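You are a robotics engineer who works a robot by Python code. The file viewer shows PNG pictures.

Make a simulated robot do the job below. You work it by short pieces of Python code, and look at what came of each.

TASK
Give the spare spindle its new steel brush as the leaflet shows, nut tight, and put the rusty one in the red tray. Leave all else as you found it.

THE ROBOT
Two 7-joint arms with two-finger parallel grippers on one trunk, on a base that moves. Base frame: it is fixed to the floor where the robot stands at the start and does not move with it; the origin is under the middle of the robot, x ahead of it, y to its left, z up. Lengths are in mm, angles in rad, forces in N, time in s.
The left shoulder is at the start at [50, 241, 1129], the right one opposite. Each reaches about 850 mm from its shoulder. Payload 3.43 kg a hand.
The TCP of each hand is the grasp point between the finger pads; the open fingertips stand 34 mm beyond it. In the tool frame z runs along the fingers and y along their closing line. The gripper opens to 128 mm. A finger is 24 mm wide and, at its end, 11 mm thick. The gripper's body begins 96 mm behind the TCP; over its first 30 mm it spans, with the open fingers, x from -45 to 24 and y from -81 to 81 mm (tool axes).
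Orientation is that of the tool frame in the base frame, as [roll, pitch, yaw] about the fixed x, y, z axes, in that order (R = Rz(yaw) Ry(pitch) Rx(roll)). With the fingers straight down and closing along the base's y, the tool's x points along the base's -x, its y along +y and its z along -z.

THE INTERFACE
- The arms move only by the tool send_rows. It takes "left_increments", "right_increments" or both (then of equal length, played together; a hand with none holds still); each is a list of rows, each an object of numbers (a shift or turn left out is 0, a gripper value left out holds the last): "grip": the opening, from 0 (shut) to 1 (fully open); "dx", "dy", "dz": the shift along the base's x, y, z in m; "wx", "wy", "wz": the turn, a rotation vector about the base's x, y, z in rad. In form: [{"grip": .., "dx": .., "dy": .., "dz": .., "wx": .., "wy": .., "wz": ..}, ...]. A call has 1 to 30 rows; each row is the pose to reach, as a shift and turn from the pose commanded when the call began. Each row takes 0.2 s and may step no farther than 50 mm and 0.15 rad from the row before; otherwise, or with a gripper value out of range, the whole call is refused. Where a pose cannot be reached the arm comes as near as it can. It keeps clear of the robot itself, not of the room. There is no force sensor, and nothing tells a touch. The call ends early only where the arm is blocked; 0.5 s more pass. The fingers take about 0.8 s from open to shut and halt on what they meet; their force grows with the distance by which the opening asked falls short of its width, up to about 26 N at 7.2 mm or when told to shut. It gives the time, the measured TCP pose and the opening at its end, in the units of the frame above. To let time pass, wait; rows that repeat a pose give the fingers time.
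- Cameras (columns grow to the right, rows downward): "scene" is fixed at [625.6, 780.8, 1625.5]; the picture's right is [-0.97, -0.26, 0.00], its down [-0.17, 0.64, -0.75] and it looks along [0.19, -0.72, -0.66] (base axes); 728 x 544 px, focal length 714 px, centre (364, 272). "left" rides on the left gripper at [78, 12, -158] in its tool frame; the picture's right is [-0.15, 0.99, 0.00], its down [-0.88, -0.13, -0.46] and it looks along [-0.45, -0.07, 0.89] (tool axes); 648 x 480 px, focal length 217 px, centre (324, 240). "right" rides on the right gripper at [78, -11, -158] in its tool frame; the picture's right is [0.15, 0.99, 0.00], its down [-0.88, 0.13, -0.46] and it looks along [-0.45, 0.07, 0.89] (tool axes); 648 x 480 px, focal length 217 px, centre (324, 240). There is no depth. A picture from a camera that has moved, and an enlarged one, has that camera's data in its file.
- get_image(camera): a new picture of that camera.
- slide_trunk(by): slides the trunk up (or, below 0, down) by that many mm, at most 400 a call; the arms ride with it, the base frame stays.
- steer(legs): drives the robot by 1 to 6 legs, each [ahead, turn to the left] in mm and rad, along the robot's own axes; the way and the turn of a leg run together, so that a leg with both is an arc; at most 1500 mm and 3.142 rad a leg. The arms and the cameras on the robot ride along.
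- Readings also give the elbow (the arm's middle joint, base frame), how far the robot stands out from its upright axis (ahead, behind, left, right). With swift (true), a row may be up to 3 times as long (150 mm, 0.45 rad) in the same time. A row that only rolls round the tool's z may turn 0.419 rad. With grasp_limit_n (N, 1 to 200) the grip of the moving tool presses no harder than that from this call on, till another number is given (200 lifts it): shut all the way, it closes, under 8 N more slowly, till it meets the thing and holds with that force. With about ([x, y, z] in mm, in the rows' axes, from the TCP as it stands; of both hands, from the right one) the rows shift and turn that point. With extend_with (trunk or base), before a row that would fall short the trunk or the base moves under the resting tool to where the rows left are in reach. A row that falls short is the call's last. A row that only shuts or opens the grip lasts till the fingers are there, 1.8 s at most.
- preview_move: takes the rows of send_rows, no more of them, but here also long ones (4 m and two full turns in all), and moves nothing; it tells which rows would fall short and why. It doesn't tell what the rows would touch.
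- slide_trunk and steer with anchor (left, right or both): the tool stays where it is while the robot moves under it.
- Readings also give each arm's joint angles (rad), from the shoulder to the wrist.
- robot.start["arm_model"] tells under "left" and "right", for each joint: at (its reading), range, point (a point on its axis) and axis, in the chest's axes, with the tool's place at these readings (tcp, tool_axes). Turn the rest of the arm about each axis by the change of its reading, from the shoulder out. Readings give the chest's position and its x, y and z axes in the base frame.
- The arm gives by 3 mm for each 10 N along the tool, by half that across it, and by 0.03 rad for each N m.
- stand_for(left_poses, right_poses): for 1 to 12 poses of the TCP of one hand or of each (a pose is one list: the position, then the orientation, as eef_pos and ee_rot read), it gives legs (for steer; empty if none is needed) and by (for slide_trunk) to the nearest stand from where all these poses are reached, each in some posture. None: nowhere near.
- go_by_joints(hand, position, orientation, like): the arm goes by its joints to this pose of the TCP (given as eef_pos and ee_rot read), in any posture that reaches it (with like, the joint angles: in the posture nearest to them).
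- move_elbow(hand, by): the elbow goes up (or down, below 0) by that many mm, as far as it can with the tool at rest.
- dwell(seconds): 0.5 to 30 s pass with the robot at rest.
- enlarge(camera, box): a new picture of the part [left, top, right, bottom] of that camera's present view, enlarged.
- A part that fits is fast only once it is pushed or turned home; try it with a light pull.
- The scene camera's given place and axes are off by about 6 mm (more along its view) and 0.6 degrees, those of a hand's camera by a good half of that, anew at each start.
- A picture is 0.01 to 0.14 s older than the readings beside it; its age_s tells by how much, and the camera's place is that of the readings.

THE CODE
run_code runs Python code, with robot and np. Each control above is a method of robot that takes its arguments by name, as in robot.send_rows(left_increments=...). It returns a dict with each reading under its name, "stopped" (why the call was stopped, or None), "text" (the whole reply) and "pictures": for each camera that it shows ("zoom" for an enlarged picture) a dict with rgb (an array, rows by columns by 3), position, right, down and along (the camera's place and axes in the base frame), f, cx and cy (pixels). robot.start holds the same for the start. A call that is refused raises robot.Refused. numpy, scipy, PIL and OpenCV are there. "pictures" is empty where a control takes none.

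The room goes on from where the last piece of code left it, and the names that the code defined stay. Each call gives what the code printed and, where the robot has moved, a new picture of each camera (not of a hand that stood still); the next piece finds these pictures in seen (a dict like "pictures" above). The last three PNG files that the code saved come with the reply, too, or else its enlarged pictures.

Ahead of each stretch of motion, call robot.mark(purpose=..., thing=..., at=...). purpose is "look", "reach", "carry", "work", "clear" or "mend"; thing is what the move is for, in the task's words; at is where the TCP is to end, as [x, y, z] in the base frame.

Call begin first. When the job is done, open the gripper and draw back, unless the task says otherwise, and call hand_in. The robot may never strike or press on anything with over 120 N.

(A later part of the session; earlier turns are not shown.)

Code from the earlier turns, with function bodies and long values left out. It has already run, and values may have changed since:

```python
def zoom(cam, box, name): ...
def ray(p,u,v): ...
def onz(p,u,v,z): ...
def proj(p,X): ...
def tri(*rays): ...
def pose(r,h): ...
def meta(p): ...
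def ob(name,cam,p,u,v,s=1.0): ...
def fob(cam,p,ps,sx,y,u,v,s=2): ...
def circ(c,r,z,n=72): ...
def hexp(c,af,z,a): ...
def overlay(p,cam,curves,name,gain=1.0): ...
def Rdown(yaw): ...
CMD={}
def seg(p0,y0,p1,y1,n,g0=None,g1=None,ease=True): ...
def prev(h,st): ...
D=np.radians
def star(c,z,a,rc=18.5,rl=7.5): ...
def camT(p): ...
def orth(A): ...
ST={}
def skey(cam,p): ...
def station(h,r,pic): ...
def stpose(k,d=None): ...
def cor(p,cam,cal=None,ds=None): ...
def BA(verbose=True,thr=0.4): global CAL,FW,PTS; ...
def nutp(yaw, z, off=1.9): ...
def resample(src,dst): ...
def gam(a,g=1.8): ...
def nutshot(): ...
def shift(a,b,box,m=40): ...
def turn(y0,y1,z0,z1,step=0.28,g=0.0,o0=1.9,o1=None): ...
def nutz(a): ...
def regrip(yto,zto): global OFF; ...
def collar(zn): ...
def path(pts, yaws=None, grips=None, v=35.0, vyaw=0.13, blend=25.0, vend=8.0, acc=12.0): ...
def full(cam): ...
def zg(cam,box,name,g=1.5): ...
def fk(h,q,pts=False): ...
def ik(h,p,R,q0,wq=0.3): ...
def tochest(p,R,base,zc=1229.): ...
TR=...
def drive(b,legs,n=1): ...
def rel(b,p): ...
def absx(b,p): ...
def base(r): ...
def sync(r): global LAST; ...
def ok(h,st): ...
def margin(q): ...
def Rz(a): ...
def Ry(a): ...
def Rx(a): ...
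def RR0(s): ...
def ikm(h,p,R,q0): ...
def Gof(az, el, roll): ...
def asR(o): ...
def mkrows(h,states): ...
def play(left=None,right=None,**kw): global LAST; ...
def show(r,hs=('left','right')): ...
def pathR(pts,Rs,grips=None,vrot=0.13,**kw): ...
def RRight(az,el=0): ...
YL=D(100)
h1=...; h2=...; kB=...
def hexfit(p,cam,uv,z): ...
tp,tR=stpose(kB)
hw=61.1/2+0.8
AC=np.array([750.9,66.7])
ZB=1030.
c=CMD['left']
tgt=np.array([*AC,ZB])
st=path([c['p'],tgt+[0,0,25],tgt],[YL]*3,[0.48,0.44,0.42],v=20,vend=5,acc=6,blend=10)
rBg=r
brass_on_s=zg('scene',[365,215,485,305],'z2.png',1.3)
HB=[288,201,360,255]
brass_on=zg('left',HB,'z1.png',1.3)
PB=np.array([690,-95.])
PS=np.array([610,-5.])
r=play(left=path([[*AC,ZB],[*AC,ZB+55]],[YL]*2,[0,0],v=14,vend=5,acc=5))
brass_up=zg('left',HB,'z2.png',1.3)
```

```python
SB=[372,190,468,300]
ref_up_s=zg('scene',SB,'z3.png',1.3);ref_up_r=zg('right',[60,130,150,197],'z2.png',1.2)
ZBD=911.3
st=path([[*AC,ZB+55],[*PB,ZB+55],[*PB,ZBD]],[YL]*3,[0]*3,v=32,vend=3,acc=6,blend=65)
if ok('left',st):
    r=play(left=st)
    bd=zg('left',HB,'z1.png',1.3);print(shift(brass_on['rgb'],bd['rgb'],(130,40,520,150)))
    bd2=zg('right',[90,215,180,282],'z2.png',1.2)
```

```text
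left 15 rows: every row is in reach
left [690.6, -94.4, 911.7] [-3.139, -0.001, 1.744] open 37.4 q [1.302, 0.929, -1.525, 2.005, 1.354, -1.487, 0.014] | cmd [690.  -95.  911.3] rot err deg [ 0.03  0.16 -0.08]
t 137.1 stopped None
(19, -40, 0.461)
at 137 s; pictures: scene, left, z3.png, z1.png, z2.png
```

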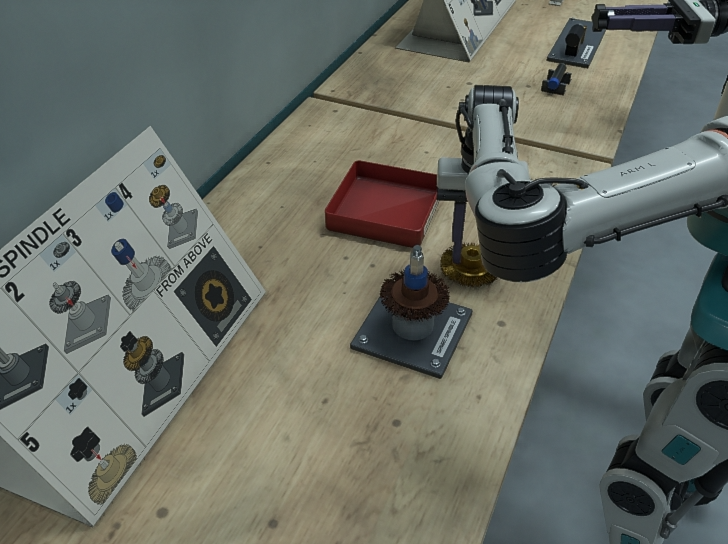

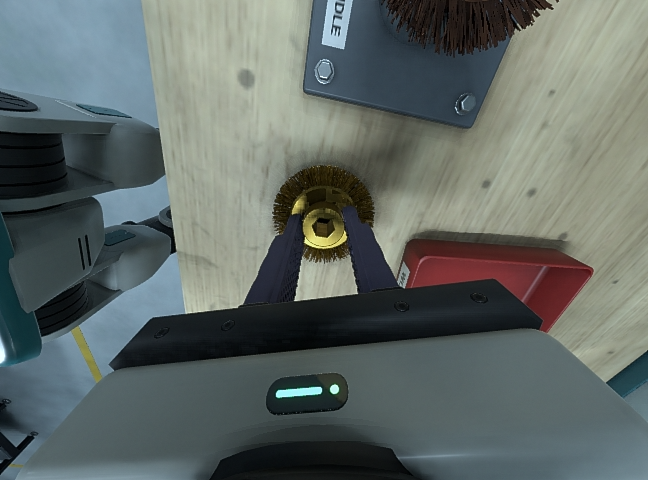

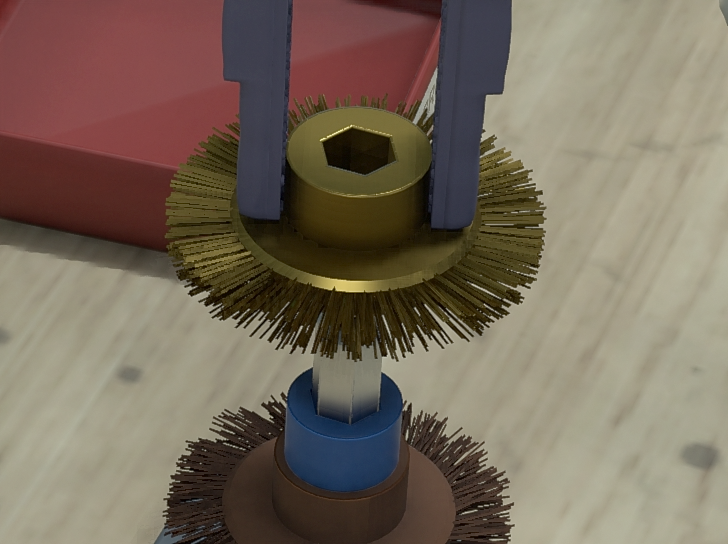

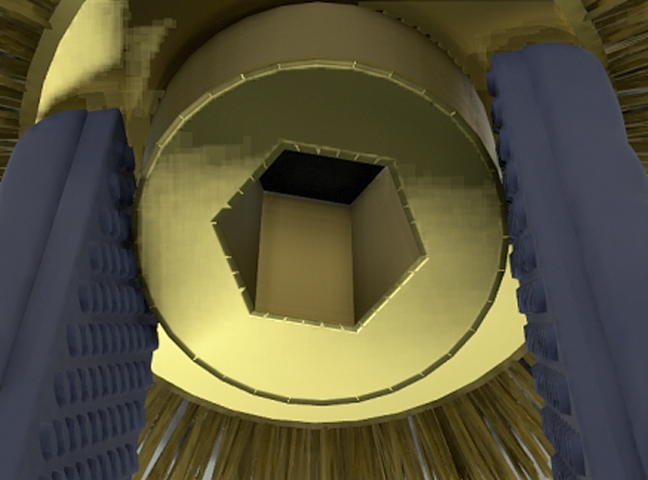

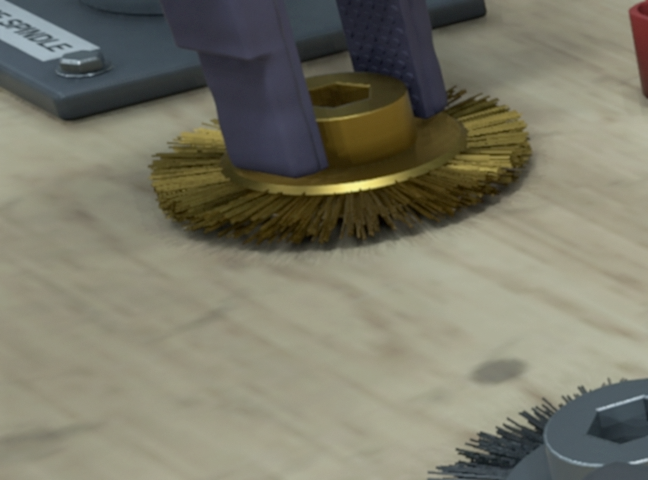

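```python
kd=station('left',r,bd);print('tcp here',stpose(kd)[0].round(2))
kg=station('left',rBg,brass_on);print('tcp grasp',stpose(kg)[0].round(2))
def toolpt(p,cam,u,v,zt):
    # where the ray meets the tool plane z=zt, in tool axes
    q=cor(p,cam);tp,tR=stpose(skey(cam,p));o,d=ray(q,u,v);o=tR.inv().apply(o-tp);d=tR.inv().apply(d);return o+d*(zt-o[2])/d[2]
HEXB=[(284,141),(393,161),(428,258),(358,332),(252,315),(211,221)]
def toolhex(p,uv,zt):
    T=np.array([toolpt(p,'left',u,v,zt) for u,v in uv])[:,:2];m=T.mean(0);a=np.angle(np.mean(np.exp(6j*np.arctan2(*(T-m)[:,::-1].T))))/6
    return m.round(2),round(np.degrees(a)%60,1),round(np.linalg.norm(T-m,axis=1).mean()*np.sqrt(3),2)
for zt in(18,20,22): print(zt,toolhex(brass_on,HEXB,zt))
q=cor(brass_on_s,'scene');print(onz(q,222,308,996).round(1),onz(q,402,320,996).round(1))
print('hub top here',tri(ray(cor(bd,'left'),321,238),ray(cor(bd2,'right') if skey('right',bd2) in ST else cor(bd2,station('right',r,bd2)[0]),342,94)))
sc=zg('scene',[430,230,510,290],'z1.png',1.3)
overlay(sc,'scene',[circ(stpose(kd)[0],19,z) for z in (891.5,873.5)]+[circ(stpose(kd)[0],31,873.5)],'z1.png',1.3)
```

```text
tcp here [690.94 -94.74 911.51]
tcp grasp [ 751.93   66.94 1030.93]
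18 (array([0.65, 0.19]), np.float64(48.8), np.float64(18.98))
20 (array([-0.23,  0.06]), np.float64(48.8), np.float64(19.19))
22 (array([-1.11, -0.07]), np.float64(48.8), np.float64(19.41))
[770.   81.6 996. ] [730.9  75.3 996. ]
hub top here (array([691.68343305, -94.90760268, 892.28810294]), [np.float64(0.8122460191304669), np.float64(0.8122460191307037)])
at 137 s; pictures: z1.png
```

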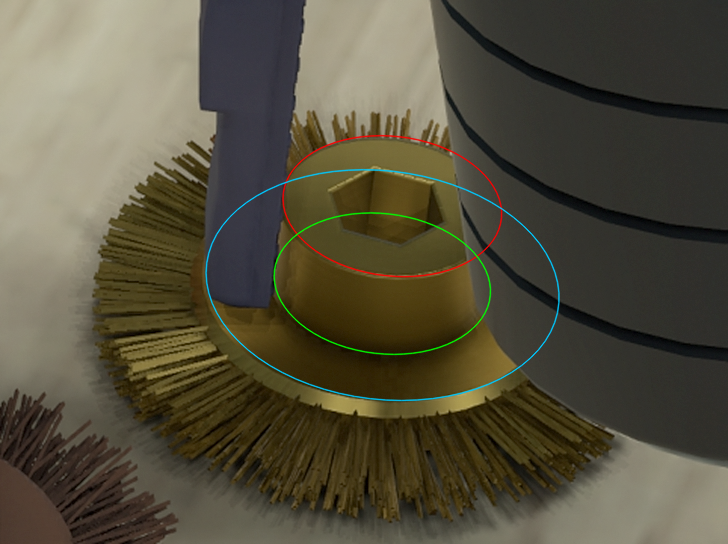

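```python
AX=np.array([752.2,66.5])
sp=zg('scene',[385,240,449,320],'z3.png',1.5)
overlay(sp,'scene',[circ(AX,15.5,978),circ(AX,15.5,958),circ(AX,19,958),circ(AX,19,940),hexp(AX,18,978,D(51)),hexp(AX,18,1006,D(51)),circ(AX,5,1019)],'z3.png',1.5)
sp2=zg('right',[70,140,140,193],'z2.png',1.2)
overlay(sp2,'right',[circ(AX,15.5,978),circ(AX,15.5,958),circ(AX,19,958),circ(AX,19,940),hexp(AX,18,978,D(51)),hexp(AX,18,1006,D(51)),circ(AX,5,1019)],'z2.png',1.2)
```

```text
at 137 s; pictures: z3.png, z2.png
```

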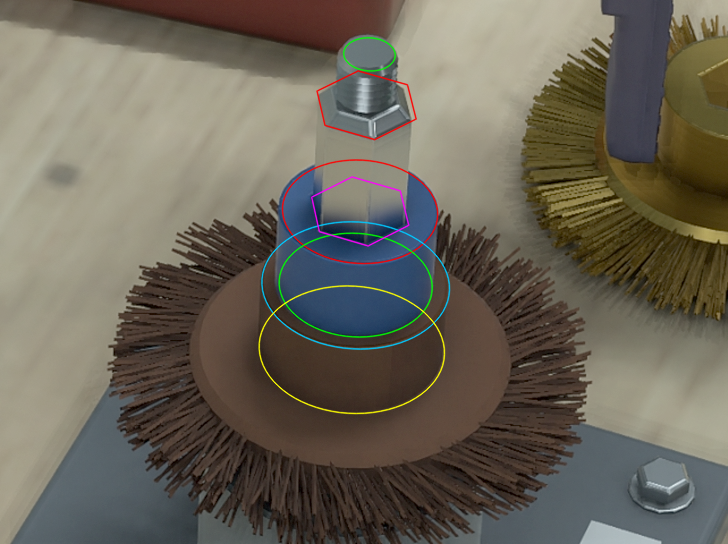

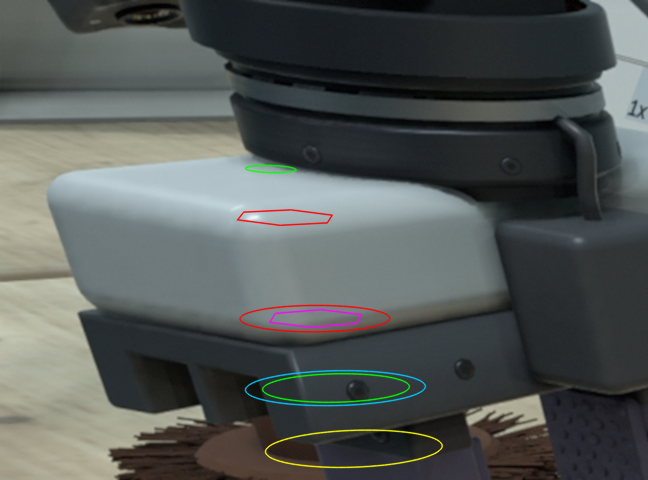

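```python
robot.mark(purpose='clear',thing='brass brush',at=[*PB,960])
play(left=[([*PB,ZBD],YL,0.41)])
ZS=995.5
st=path([[*PB,ZBD],[*PB,1070],[*AC,1070],[*AC,ZS]],[YL]*4,[0.41,0.41,0.39,0.37],v=35,vend=5,acc=8,blend=[60,14])
if ok('left',st):
    robot.mark(purpose='reach',thing='blue spacer',at=[*AC,ZS])
    play(left=st);r=play(left=[([*AC,ZS],YL,0.0)]);rSg=r
    sp_on=zg('left',HB,'z1.png',1.5);station('left',r,sp_on);sp_on_s=zg('scene',[365,215,485,305],'z2.png',1.3)
```

```text
left [690.7, -94.6, 911.8] [-3.139, -0.001, 1.744] open 52.8 q [1.302, 0.929, -1.524, 2.005, 1.354, -1.487, 0.012] | cmd [690.  -95.  911.3] rot err deg [ 0.03  0.16 -0.08]
t 137.8 stopped None
left 15 rows: every row is in reach
left [751.5, 66.5, 994.8] [-3.141, -0.001, 1.746] open 47.5 q [1.419, 1.326, -1.388, 1.892, 1.546, -1.618, -0.508] | cmd [750.9  66.7 995.5] rot err deg [0.05 0.04 0.04]
t 141.3 stopped None
left [751.3, 66.4, 994.8] [-3.141, -0.001, 1.746] open 30.8 q [1.419, 1.326, -1.388, 1.894, 1.546, -1.618, -0.506] | cmd [750.9  66.7 995.5] rot err deg [0.05 0.04 0.04]
t 142.3 stopped None
at 142 s; pictures: scene, left, z1.png, z2.png
```

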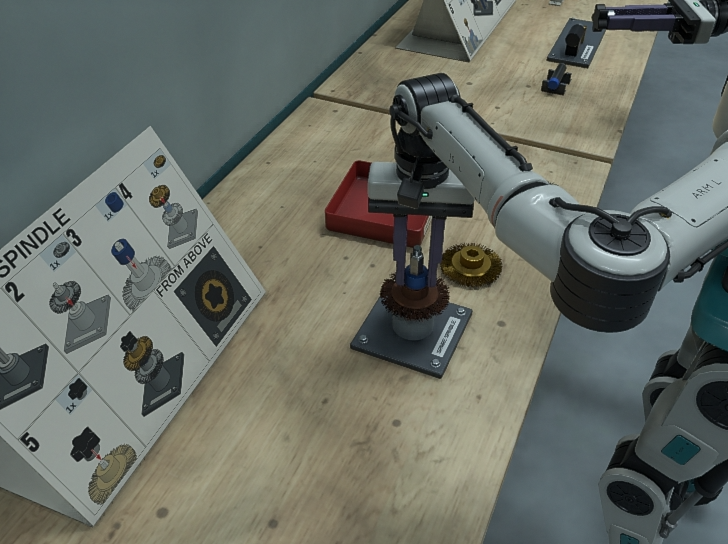

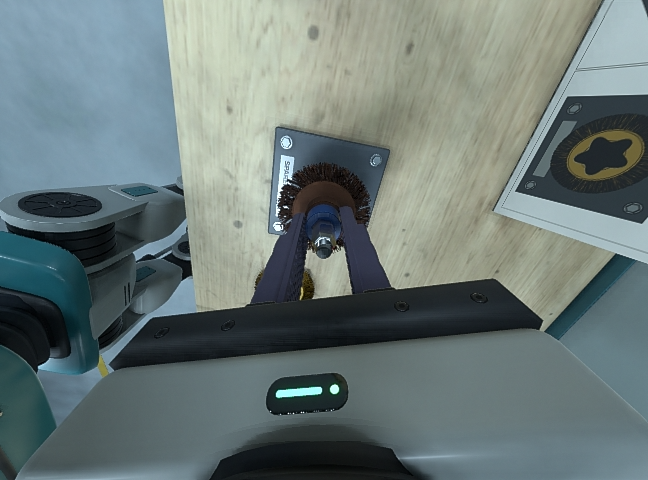

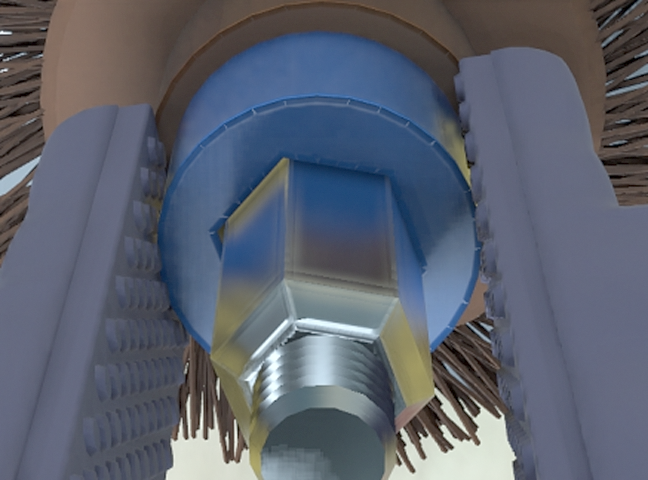

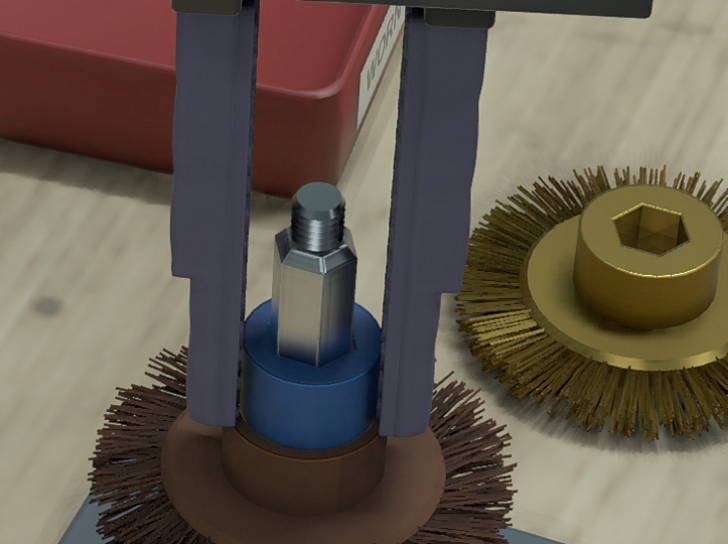

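```python
ZSD=897.0
robot.mark(purpose='carry',thing='blue spacer',at=[*PS,ZSD])
r=play(left=path([[*AC,ZS],[*AC,ZS+73]],[YL]*2,[0,0],v=16,vend=5,acc=5))
sp_up=zg('left',HB,'z1.png',1.5);station('left',r,sp_up);sp_up_s=zg('scene',SB,'z3.png',1.3);sp_up_r=zg('right',[60,130,150,197],'z2.png',1.2)
if 29.5<r['left_opening']<32:
    st=path([[*AC,ZS+73],[*PS,ZS+73],[*PS,ZSD]],[YL]*3,[0]*3,v=32,vend=3,acc=6,blend=60)
    if ok('left',st):
        r=play(left=st);sd=zg('left',HB,'z2.png',1.5)
```

```text
left [752.4, 66.7, 1067.5] [-3.141, -0.001, 1.746] open 30.8 q [1.532, 1.3, -1.283, 1.861, 1.632, -1.817, -0.503] | cmd [ 750.9   66.7 1068.5] rot err deg [0.05 0.04 0.04]
t 144.1 stopped None
left 14 rows: every row is in reach
left [610.7, -5.6, 896.1] [-3.141, -0.003, 1.746] open 30.8 q [1.22, 1.3, -1.593, 2.361, 1.244, -1.389, 0.024] | cmd [610.  -5. 897.] rot err deg [0.16 0.06 0.04]
t 147.2 stopped None
at 147 s; pictures: scene, left, z1.png, z3.png, z2.png
```

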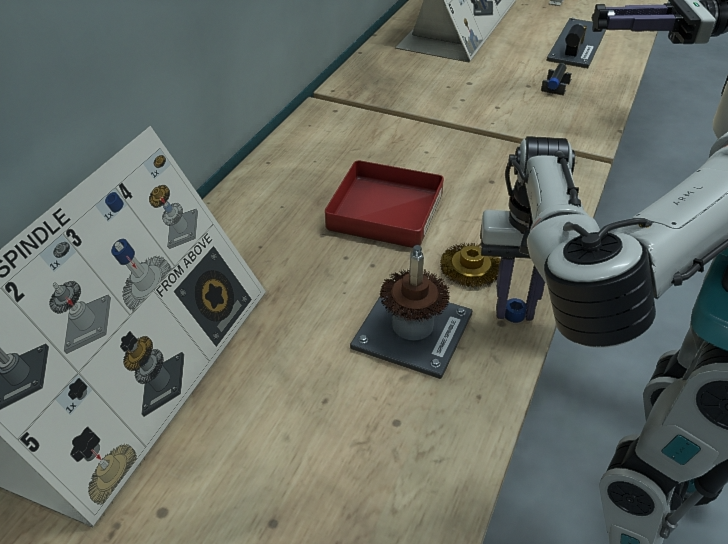

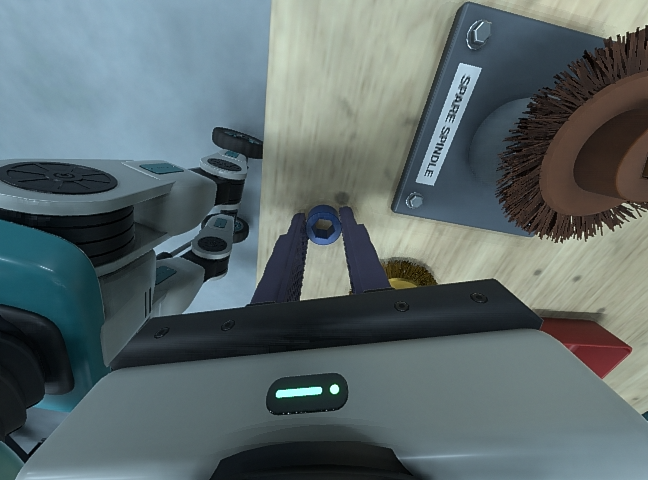

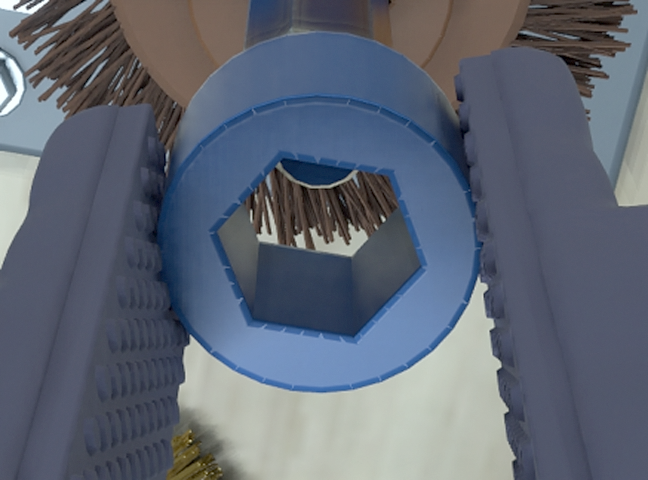

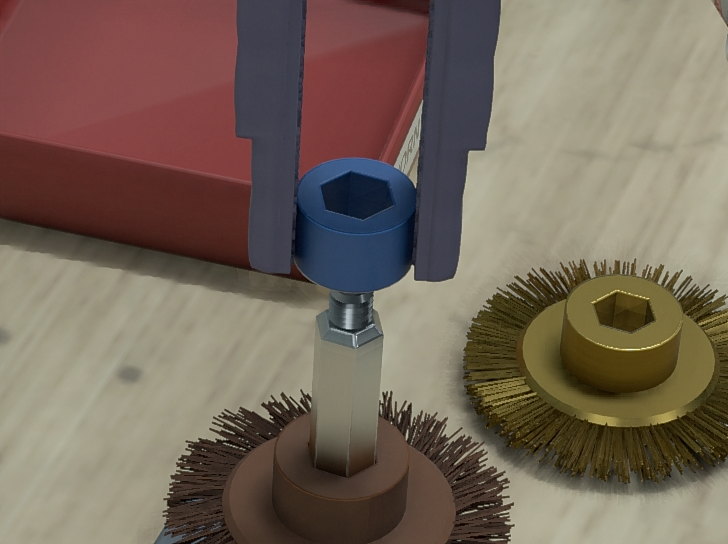

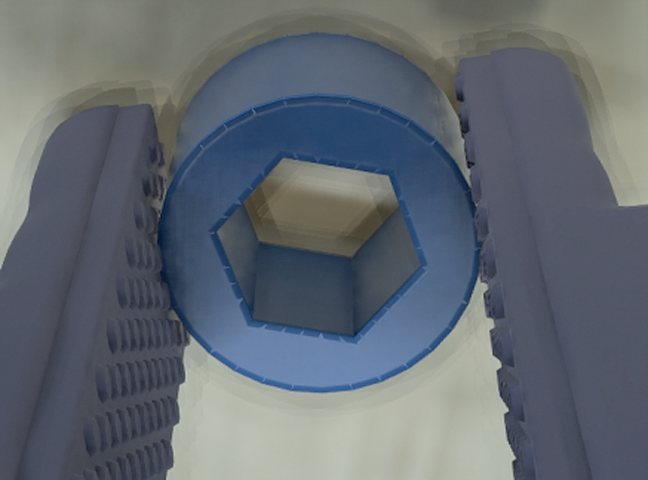

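```python
robot.mark(purpose='clear',thing='blue spacer',at=[*PS,950])
play(left=[([*PS,ZSD],YL,0.36)])
ZR=978.
st=path([[*PS,ZSD],[*PS,1070],[*AC,1070],[*AC,ZR]],[YL]*4,[0.36,0.40,0.43,0.42],v=35,vend=5,acc=8,blend=[55,14])
if ok('left',st):
    robot.mark(purpose='reach',thing='rusty brush',at=[*AC,ZR])
    play(left=st);r=play(left=[([*AC,ZR],YL,0.0)]);rRg=r
    ru_on=zg('left',HB,'z1.png',1.5);station('left',r,ru_on);ru_on_s=zg('scene',[365,235,485,325],'z2.png',1.3)
```

```text
left [612.0, -3.1, 896.6] [-3.141, -0.001, 1.746] open 46.0 q [1.22, 1.3, -1.592, 2.363, 1.246, -1.391, 0.024] | cmd [610.  -5. 897.] rot err deg [0.05 0.04 0.04]
t 147.7 stopped None
left 15 rows: every row is in reach
left [752.8, 67.8, 977.6] [-3.138, -0.005, 1.741] open 54.2 q [1.347, 1.325, -1.372, 1.888, 1.513, -1.574, -0.513] | cmd [750.9  66.7 978. ] rot err deg [ 0.25  0.25 -0.25]
t 151.1 stopped None
left [752.3, 67.5, 977.5] [-3.138, -0.005, 1.741] open 37.6 q [1.347, 1.325, -1.372, 1.89, 1.513, -1.574, -0.511] | cmd [750.9  66.7 978. ] rot err deg [ 0.25  0.25 -0.25]
t 152.5 stopped None
at 153 s; pictures: scene, left, z1.png, z2.png
```

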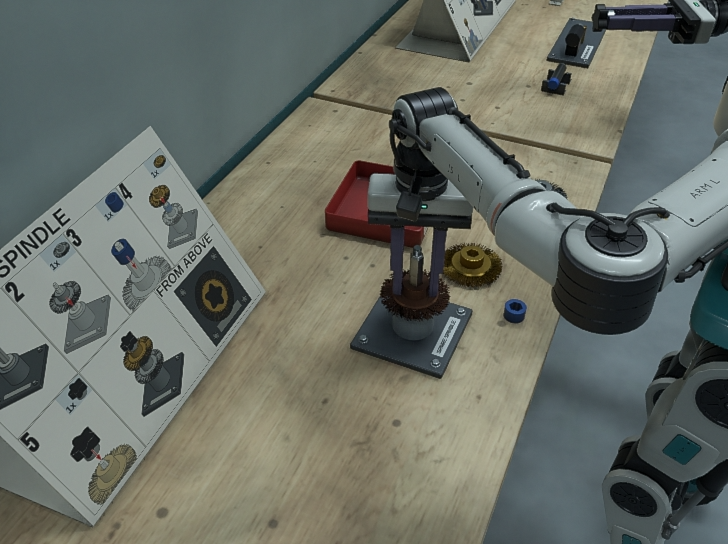

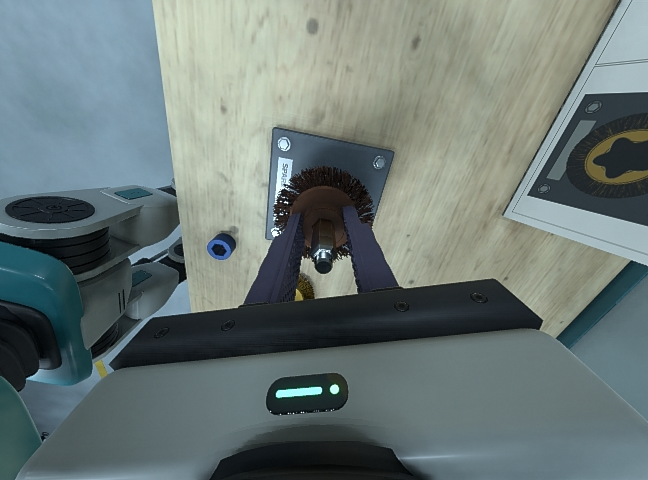

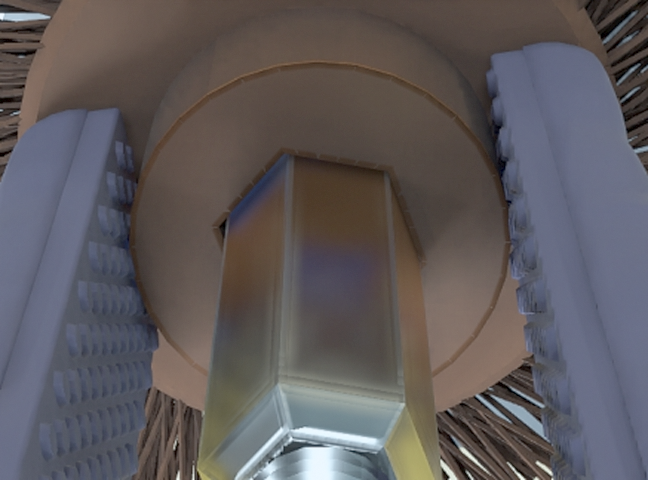

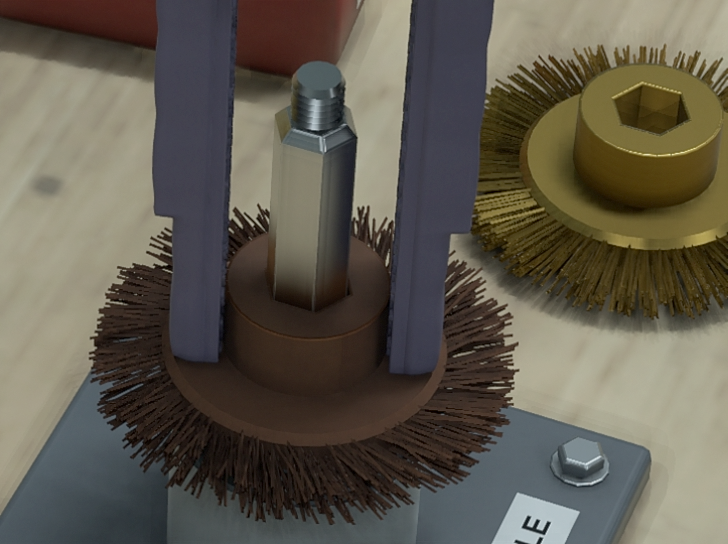

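```python
PT=np.array([857,-204.])
robot.mark(purpose='carry',thing='rusty brush',at=[*PT,914.5])
r=play(left=path([[*AC,ZR],[*AC,1085]],[YL]*2,[0,0],v=18,vend=5,acc=5))
ru_up=zg('left',HB,'z1.png',1.5);station('left',r,ru_up);ru_up_s=zg('scene',SB,'z3.png',1.3)
ru_up_r=robot.enlarge(camera='right',box=[60,130,150,197])['pictures']['zoom']
t=robot.enlarge(camera='scene',box=[310,145,460,255])['pictures']['zoom']
TRc=np.array([TR[0],TR[1],TR[2],TR[0]+TR[2]-TR[1],TR[0]])
overlay(t,'scene',[TRc,circ(PT,51,863),TRc-[0,0,37]],'z2.png',1.3)
```

```text
left [752.8, 66.6, 1083.4] [-3.138, -0.005, 1.741] open 37.6 q [1.559, 1.285, -1.272, 1.847, 1.646, -1.852, -0.501] | cmd [ 750.9   66.7 1085. ] rot err deg [ 0.25  0.25 -0.25]
t 154.6 stopped None
at 155 s; pictures: scene, right, left, z1.png, z3.png, z2.png
```

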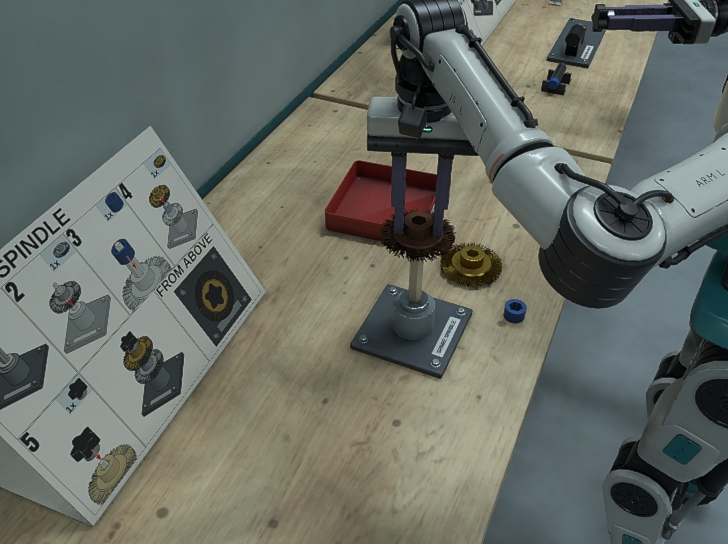

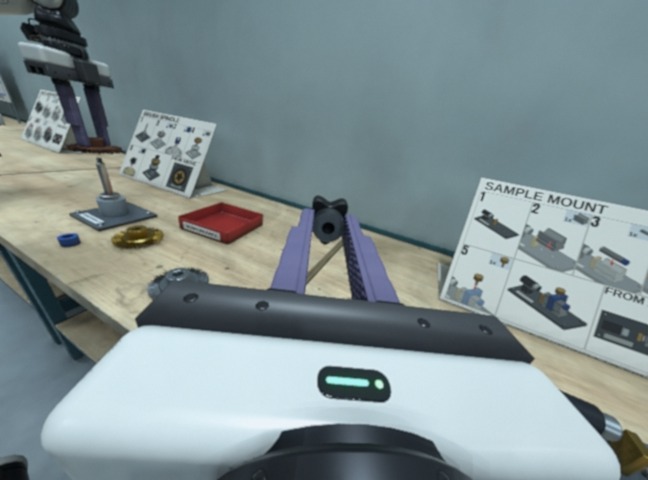

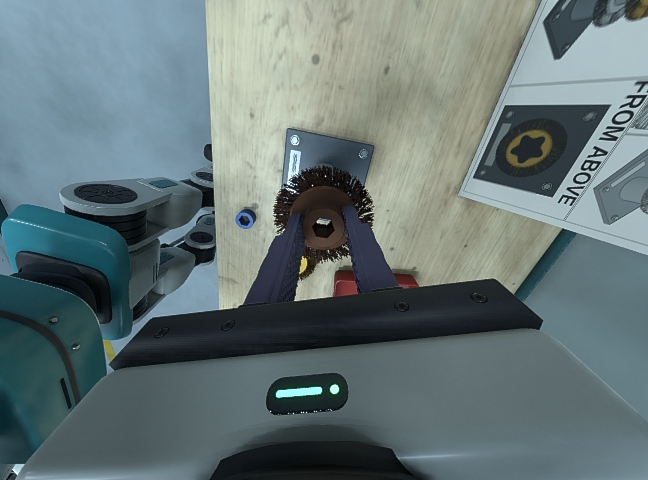

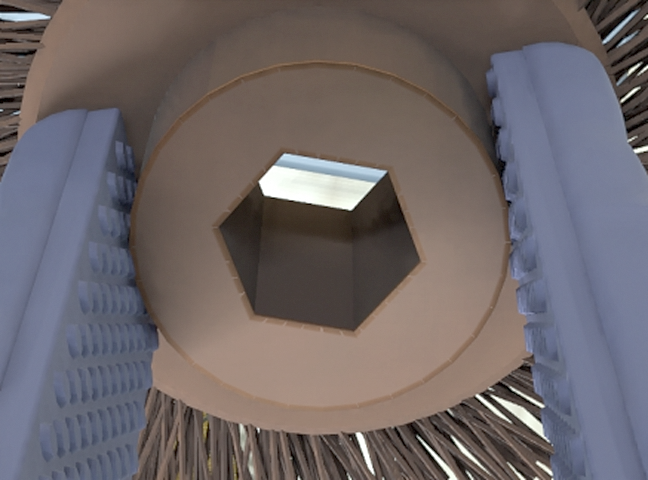

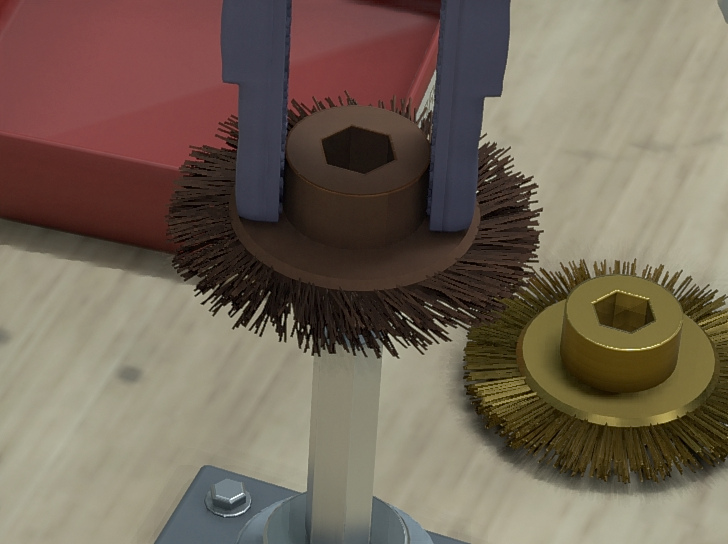

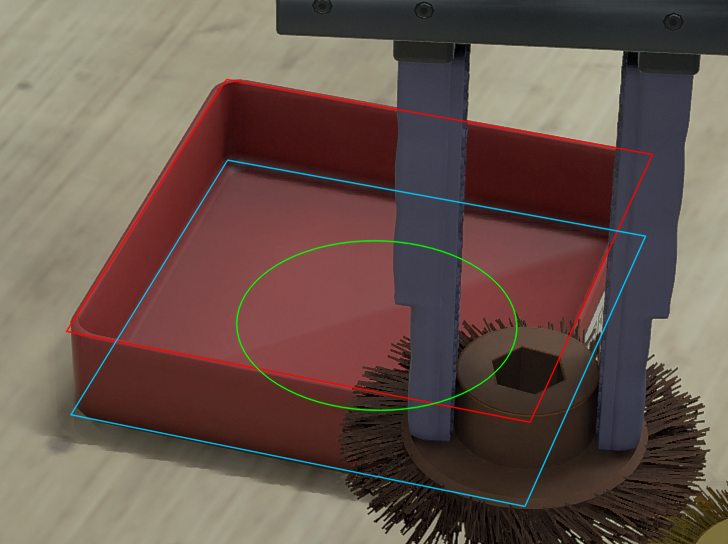

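```python
ZTD=914.3
st=path([[*AC,1085],[*PT,1040],[*PT,ZTD]],[YL,D(92),D(90)],[0]*3,v=35,vend=3,acc=6,blend=70)
if ok('left',st):
    r=play(left=st);zg('left',[230,140,430,290],'z1.png',1.3);tt=zg('scene',[310,145,460,255],'z2.png',1.3)
    k=station('left',r,seen_l:=full('left'));tp=stpose(k)[0];print(tp)
    zr=zg('right',[170,170,278,250],'z3.png',1.3)
```

```text
left 17 rows: every row is in reach
left [858.9, -203.1, 913.6] [-3.14, 0.0, 1.574] open 37.6 q [1.358, 0.358, -1.436, 0.984, 1.372, -1.51, -0.62] | cmd [ 857.  -204.   914.3] rot err deg [-0.    0.09  0.18]
t 159.0 stopped None
[ 859.77351539 -202.81321071  914.00038281]
at 159 s; pictures: scene, left, z1.png, z2.png, z3.png
```

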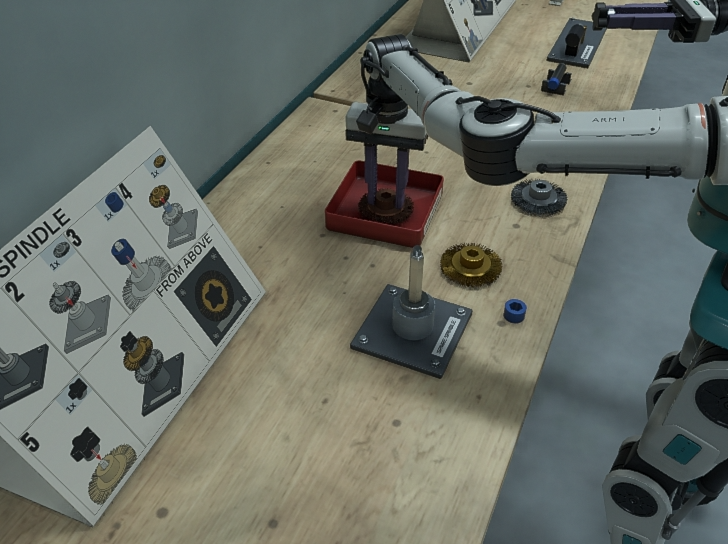

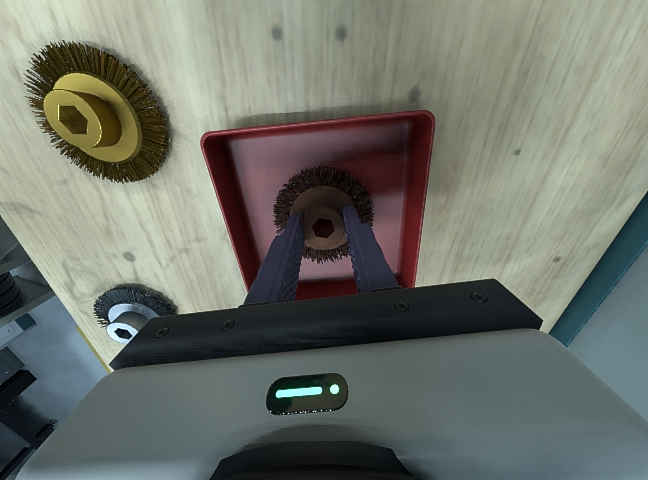

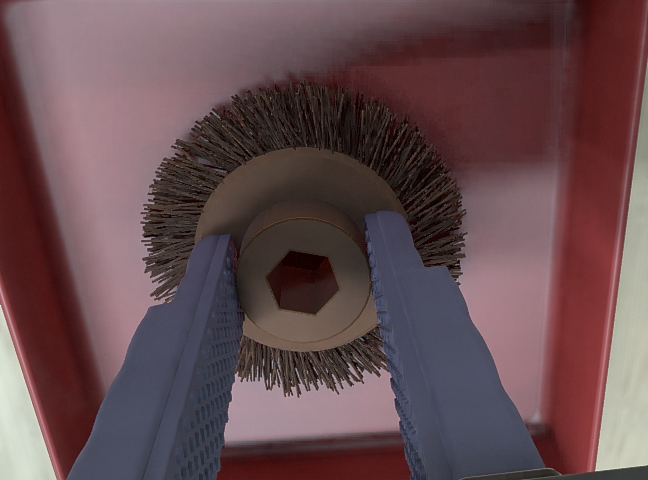

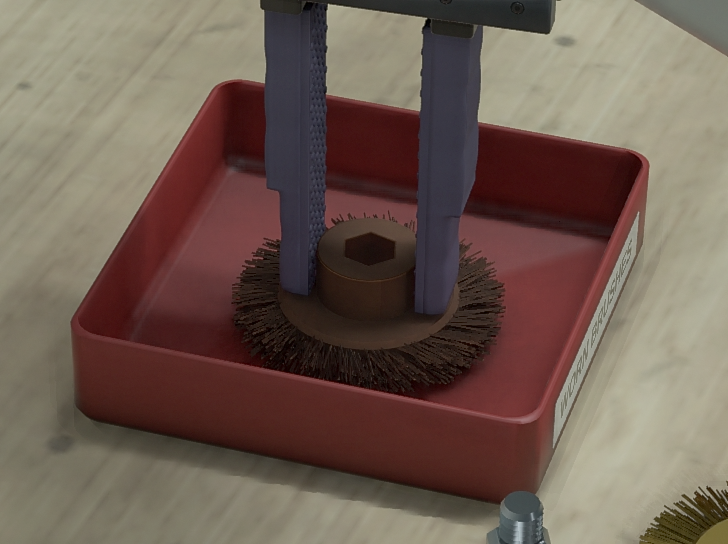

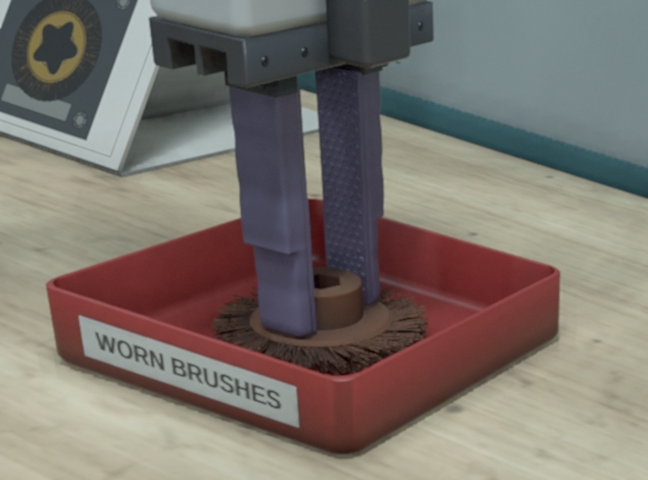

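```python
robot.mark(purpose='clear',thing='rusty brush',at=[*PT,975])
play(left=[([*PT,ZTD],D(90),0.42)])
PN=np.array([601.5,-307.6]);YN=D(82.5)
st=path([[*PT,ZTD],[*PT,980],[*PN,980],[*PN,938]],[D(90),D(90),YN,YN],[0.42,0.42,0.45,0.45],v=35,vend=5,acc=8,blend=[28,20])
if ok('left',st):
    robot.mark(purpose='reach',thing='new steel brush',at=[*PN,911])
    r=play(left=st);rNh=r
    nh=zg('left',[288,190,360,244],'z1.png',1.3);kN=station('left',r,nh);print(stpose(kN)[0],np.degrees(stpose(kN)[1].as_euler('xyz')))
```

```text
left [860.1, -203.8, 914.7] [3.141, 0.0, 1.57] open 53.5 q [1.358, 0.358, -1.435, 0.986, 1.372, -1.511, -0.625] | cmd [ 857.  -204.   914.3] rot err deg [-0.   -0.03 -0.05]
t 159.8 stopped None
left 14 rows: every row is in reach
left [602.8, -307.5, 937.6] [-3.14, 0.001, 1.439] open 57.3 q [1.337, 0.223, -1.501, 1.744, 1.351, -1.625, 0.131] | cmd [ 601.5 -307.6  938. ] rot err deg [-0.04  0.1  -0.05]
t 163.2 stopped None
[ 603.05010755 -307.82427486  937.71367126] [-1.79854645e+02  6.04491510e-02  8.23600184e+01]
at 163 s; pictures: scene, right, left, z1.png
```

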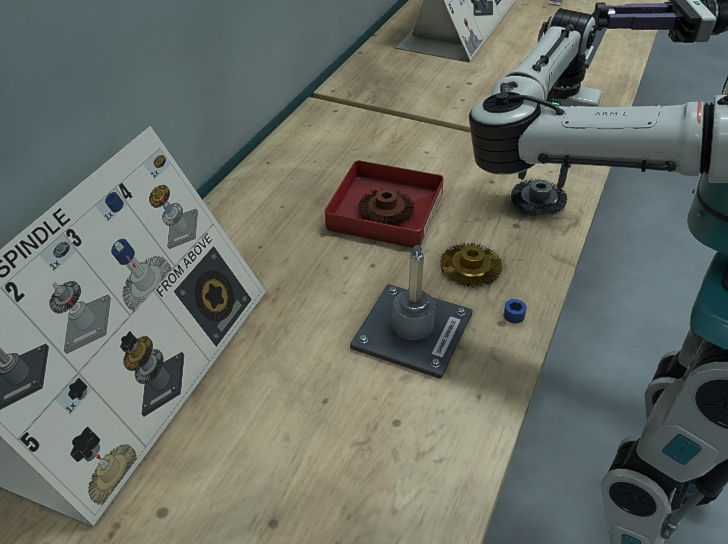

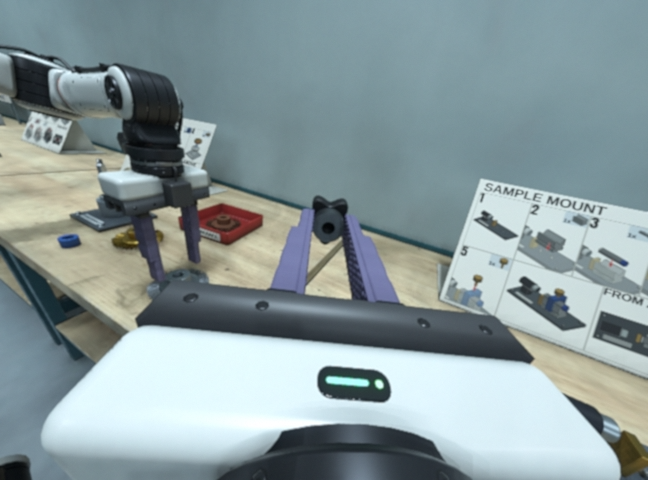

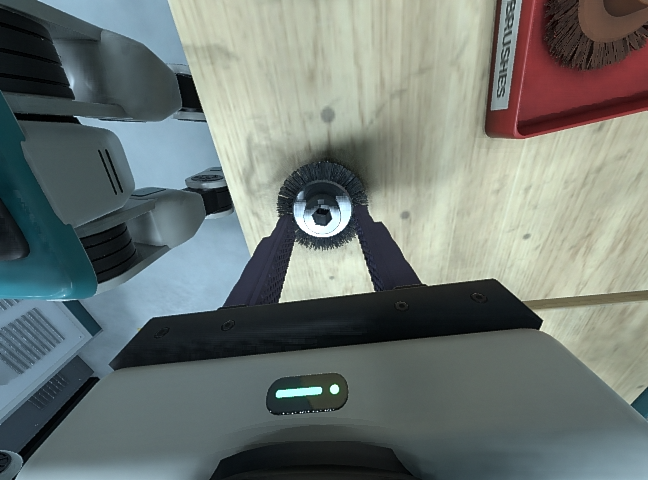

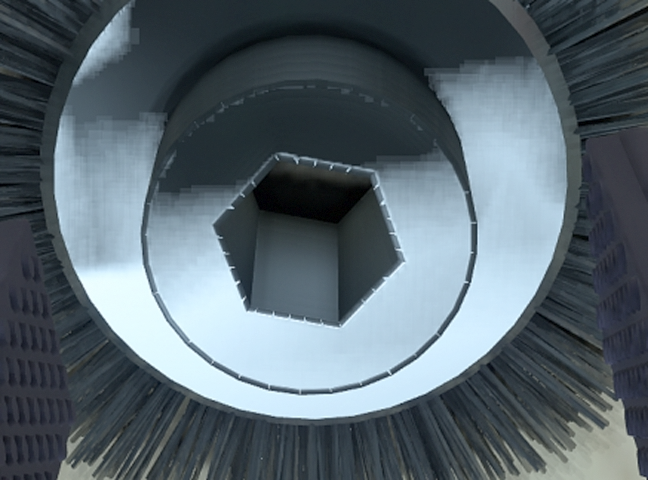

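```python
HEXR=[(283,149),(391,166),(426,264),(357,335),(250,319),(213,226)]
HEXS=[(279,151),(395,169),(429,266),(359,344),(247,325),(208,232)]
print('brass',toolhex(brass_on,HEXB,19.7),'rusty',toolhex(ru_up,HEXR,19.7),'spacer',toolhex(sp_up,HEXS,17))
m,a,af=toolhex(nh,[(276,152),(378,169),(406,261),(342,328),(246,311),(212,225)],937.7-891.6);print('new',m,a,af)
tR=stpose(kN)[1];d=tR.apply([m[0],m[1],0]);print(d)
PN2=PN+d[:2];YN2=YN-D(a-49.2);print(PN2,np.degrees(YN2))
ZND=911.7
robot.mark(purpose='reach',thing='new steel brush',at=[*PN2,ZND])
play(left=path([[*PN,938],[*PN2,ZND]],[YN,YN2],[0.45,0.40],v=12,vend=4,acc=5))
r=play(left=[([*PN2,ZND],YN2,0.0)])
nw_on=zg('left',HB,'z1.png',1.5);station('left',r,nw_on)
```

```text
brass (array([-0.1 ,  0.08]), np.float64(48.8), np.float64(19.16)) rusty (array([-0.64, -0.1 ]), np.float64(48.9), np.float64(18.92)) spacer (array([ 0.06, -0.05]), np.float64(48.4), np.float64(19.33))
new [ 0.03 -1.15] 49.6 19.41
[-1.13579894  0.18262648  0.0028858 ]
[ 600.36420106 -307.41737352] 82.1
left [602.2, -308.3, 911.8] [-3.137, 0.001, 1.429] open 52.2 q [1.295, 0.222, -1.534, 1.724, 1.304, -1.585, 0.112] | cmd [ 600.4 -307.4  911.7] rot err deg [-0.02  0.27 -0.22]
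t 164.8 stopped None
left [602.3, -308.1, 911.5] [-3.139, -0.001, 1.429] open 37.8 q [1.312, 0.222, -1.552, 1.726, 1.318, -1.571, 0.115] | cmd [ 600.4 -307.4  911.7] rot err deg [ 0.08  0.14 -0.22]
t 166.4 stopped None
at 166 s; pictures: scene, left, z1.png
```

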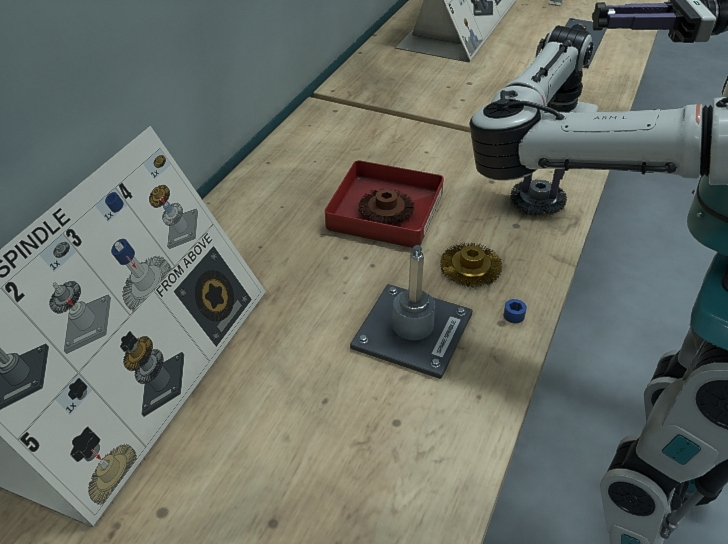

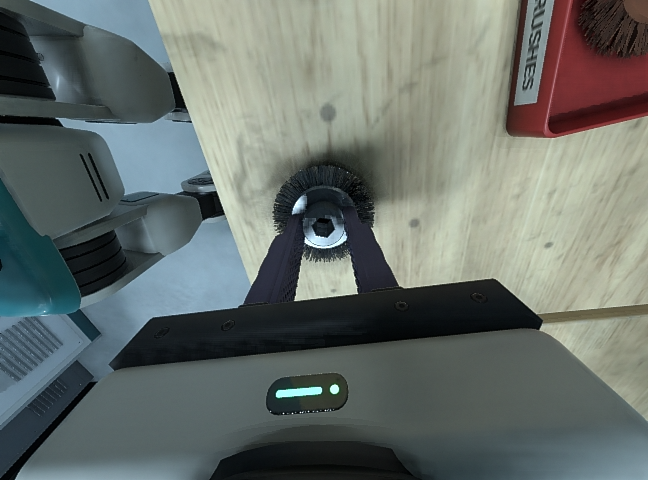

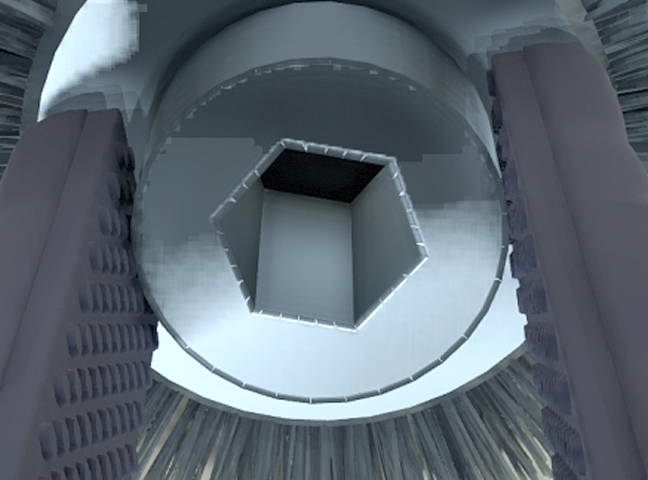

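```python
robot.mark(purpose='carry',thing='new steel brush',at=[*AC,ZR])
st=path([[*PN2,ZND],[*PN2,985],[715,-25,1092],[*AC,1092],[*AC,1076]],[YN2,YN2,YL,YL,YL],[0]*5,v=35,vend=4,acc=6,blend=[35,45,8])
print([s[0].round().tolist() for s in st[-9:]])
if ok('left',st):
    r=play(left=st)
    nw_up=zg('left',HB,'z1.png',1.5);kU=station('left',r,nw_up);nw_up_s=zg('scene',SB,'z3.png',1.3)
    nw_up_r=zg('right',[60,130,150,197],'z2.png',1.2);station('right',r,nw_up_r);print(stpose(kU)[0])
```

```text
[[685.0, -98.0, 1064.0], [698.0, -68.0, 1076.0], [710.0, -37.0, 1086.0], [723.0, -5.0, 1091.0], [734.0, 23.0, 1092.0], [742.0, 45.0, 1092.0], [749.0, 62.0, 1092.0], [751.0, 67.0, 1082.0], [751.0, 67.0, 1076.0]]
left 19 rows: every row is in reach
left [754.0, 68.7, 1075.1] [-3.138, -0.002, 1.741] open 37.8 q [1.468, 1.286, -1.194, 1.85, 1.623, -1.85, -0.504] | cmd [ 750.9   66.7 1076. ] rot err deg [ 0.08  0.22 -0.25]
t 170.6 stopped None
[ 754.05909915   67.9162097  1075.4326411 ]
at 171 s; pictures: scene, left, z1.png, z3.png, z2.png
```

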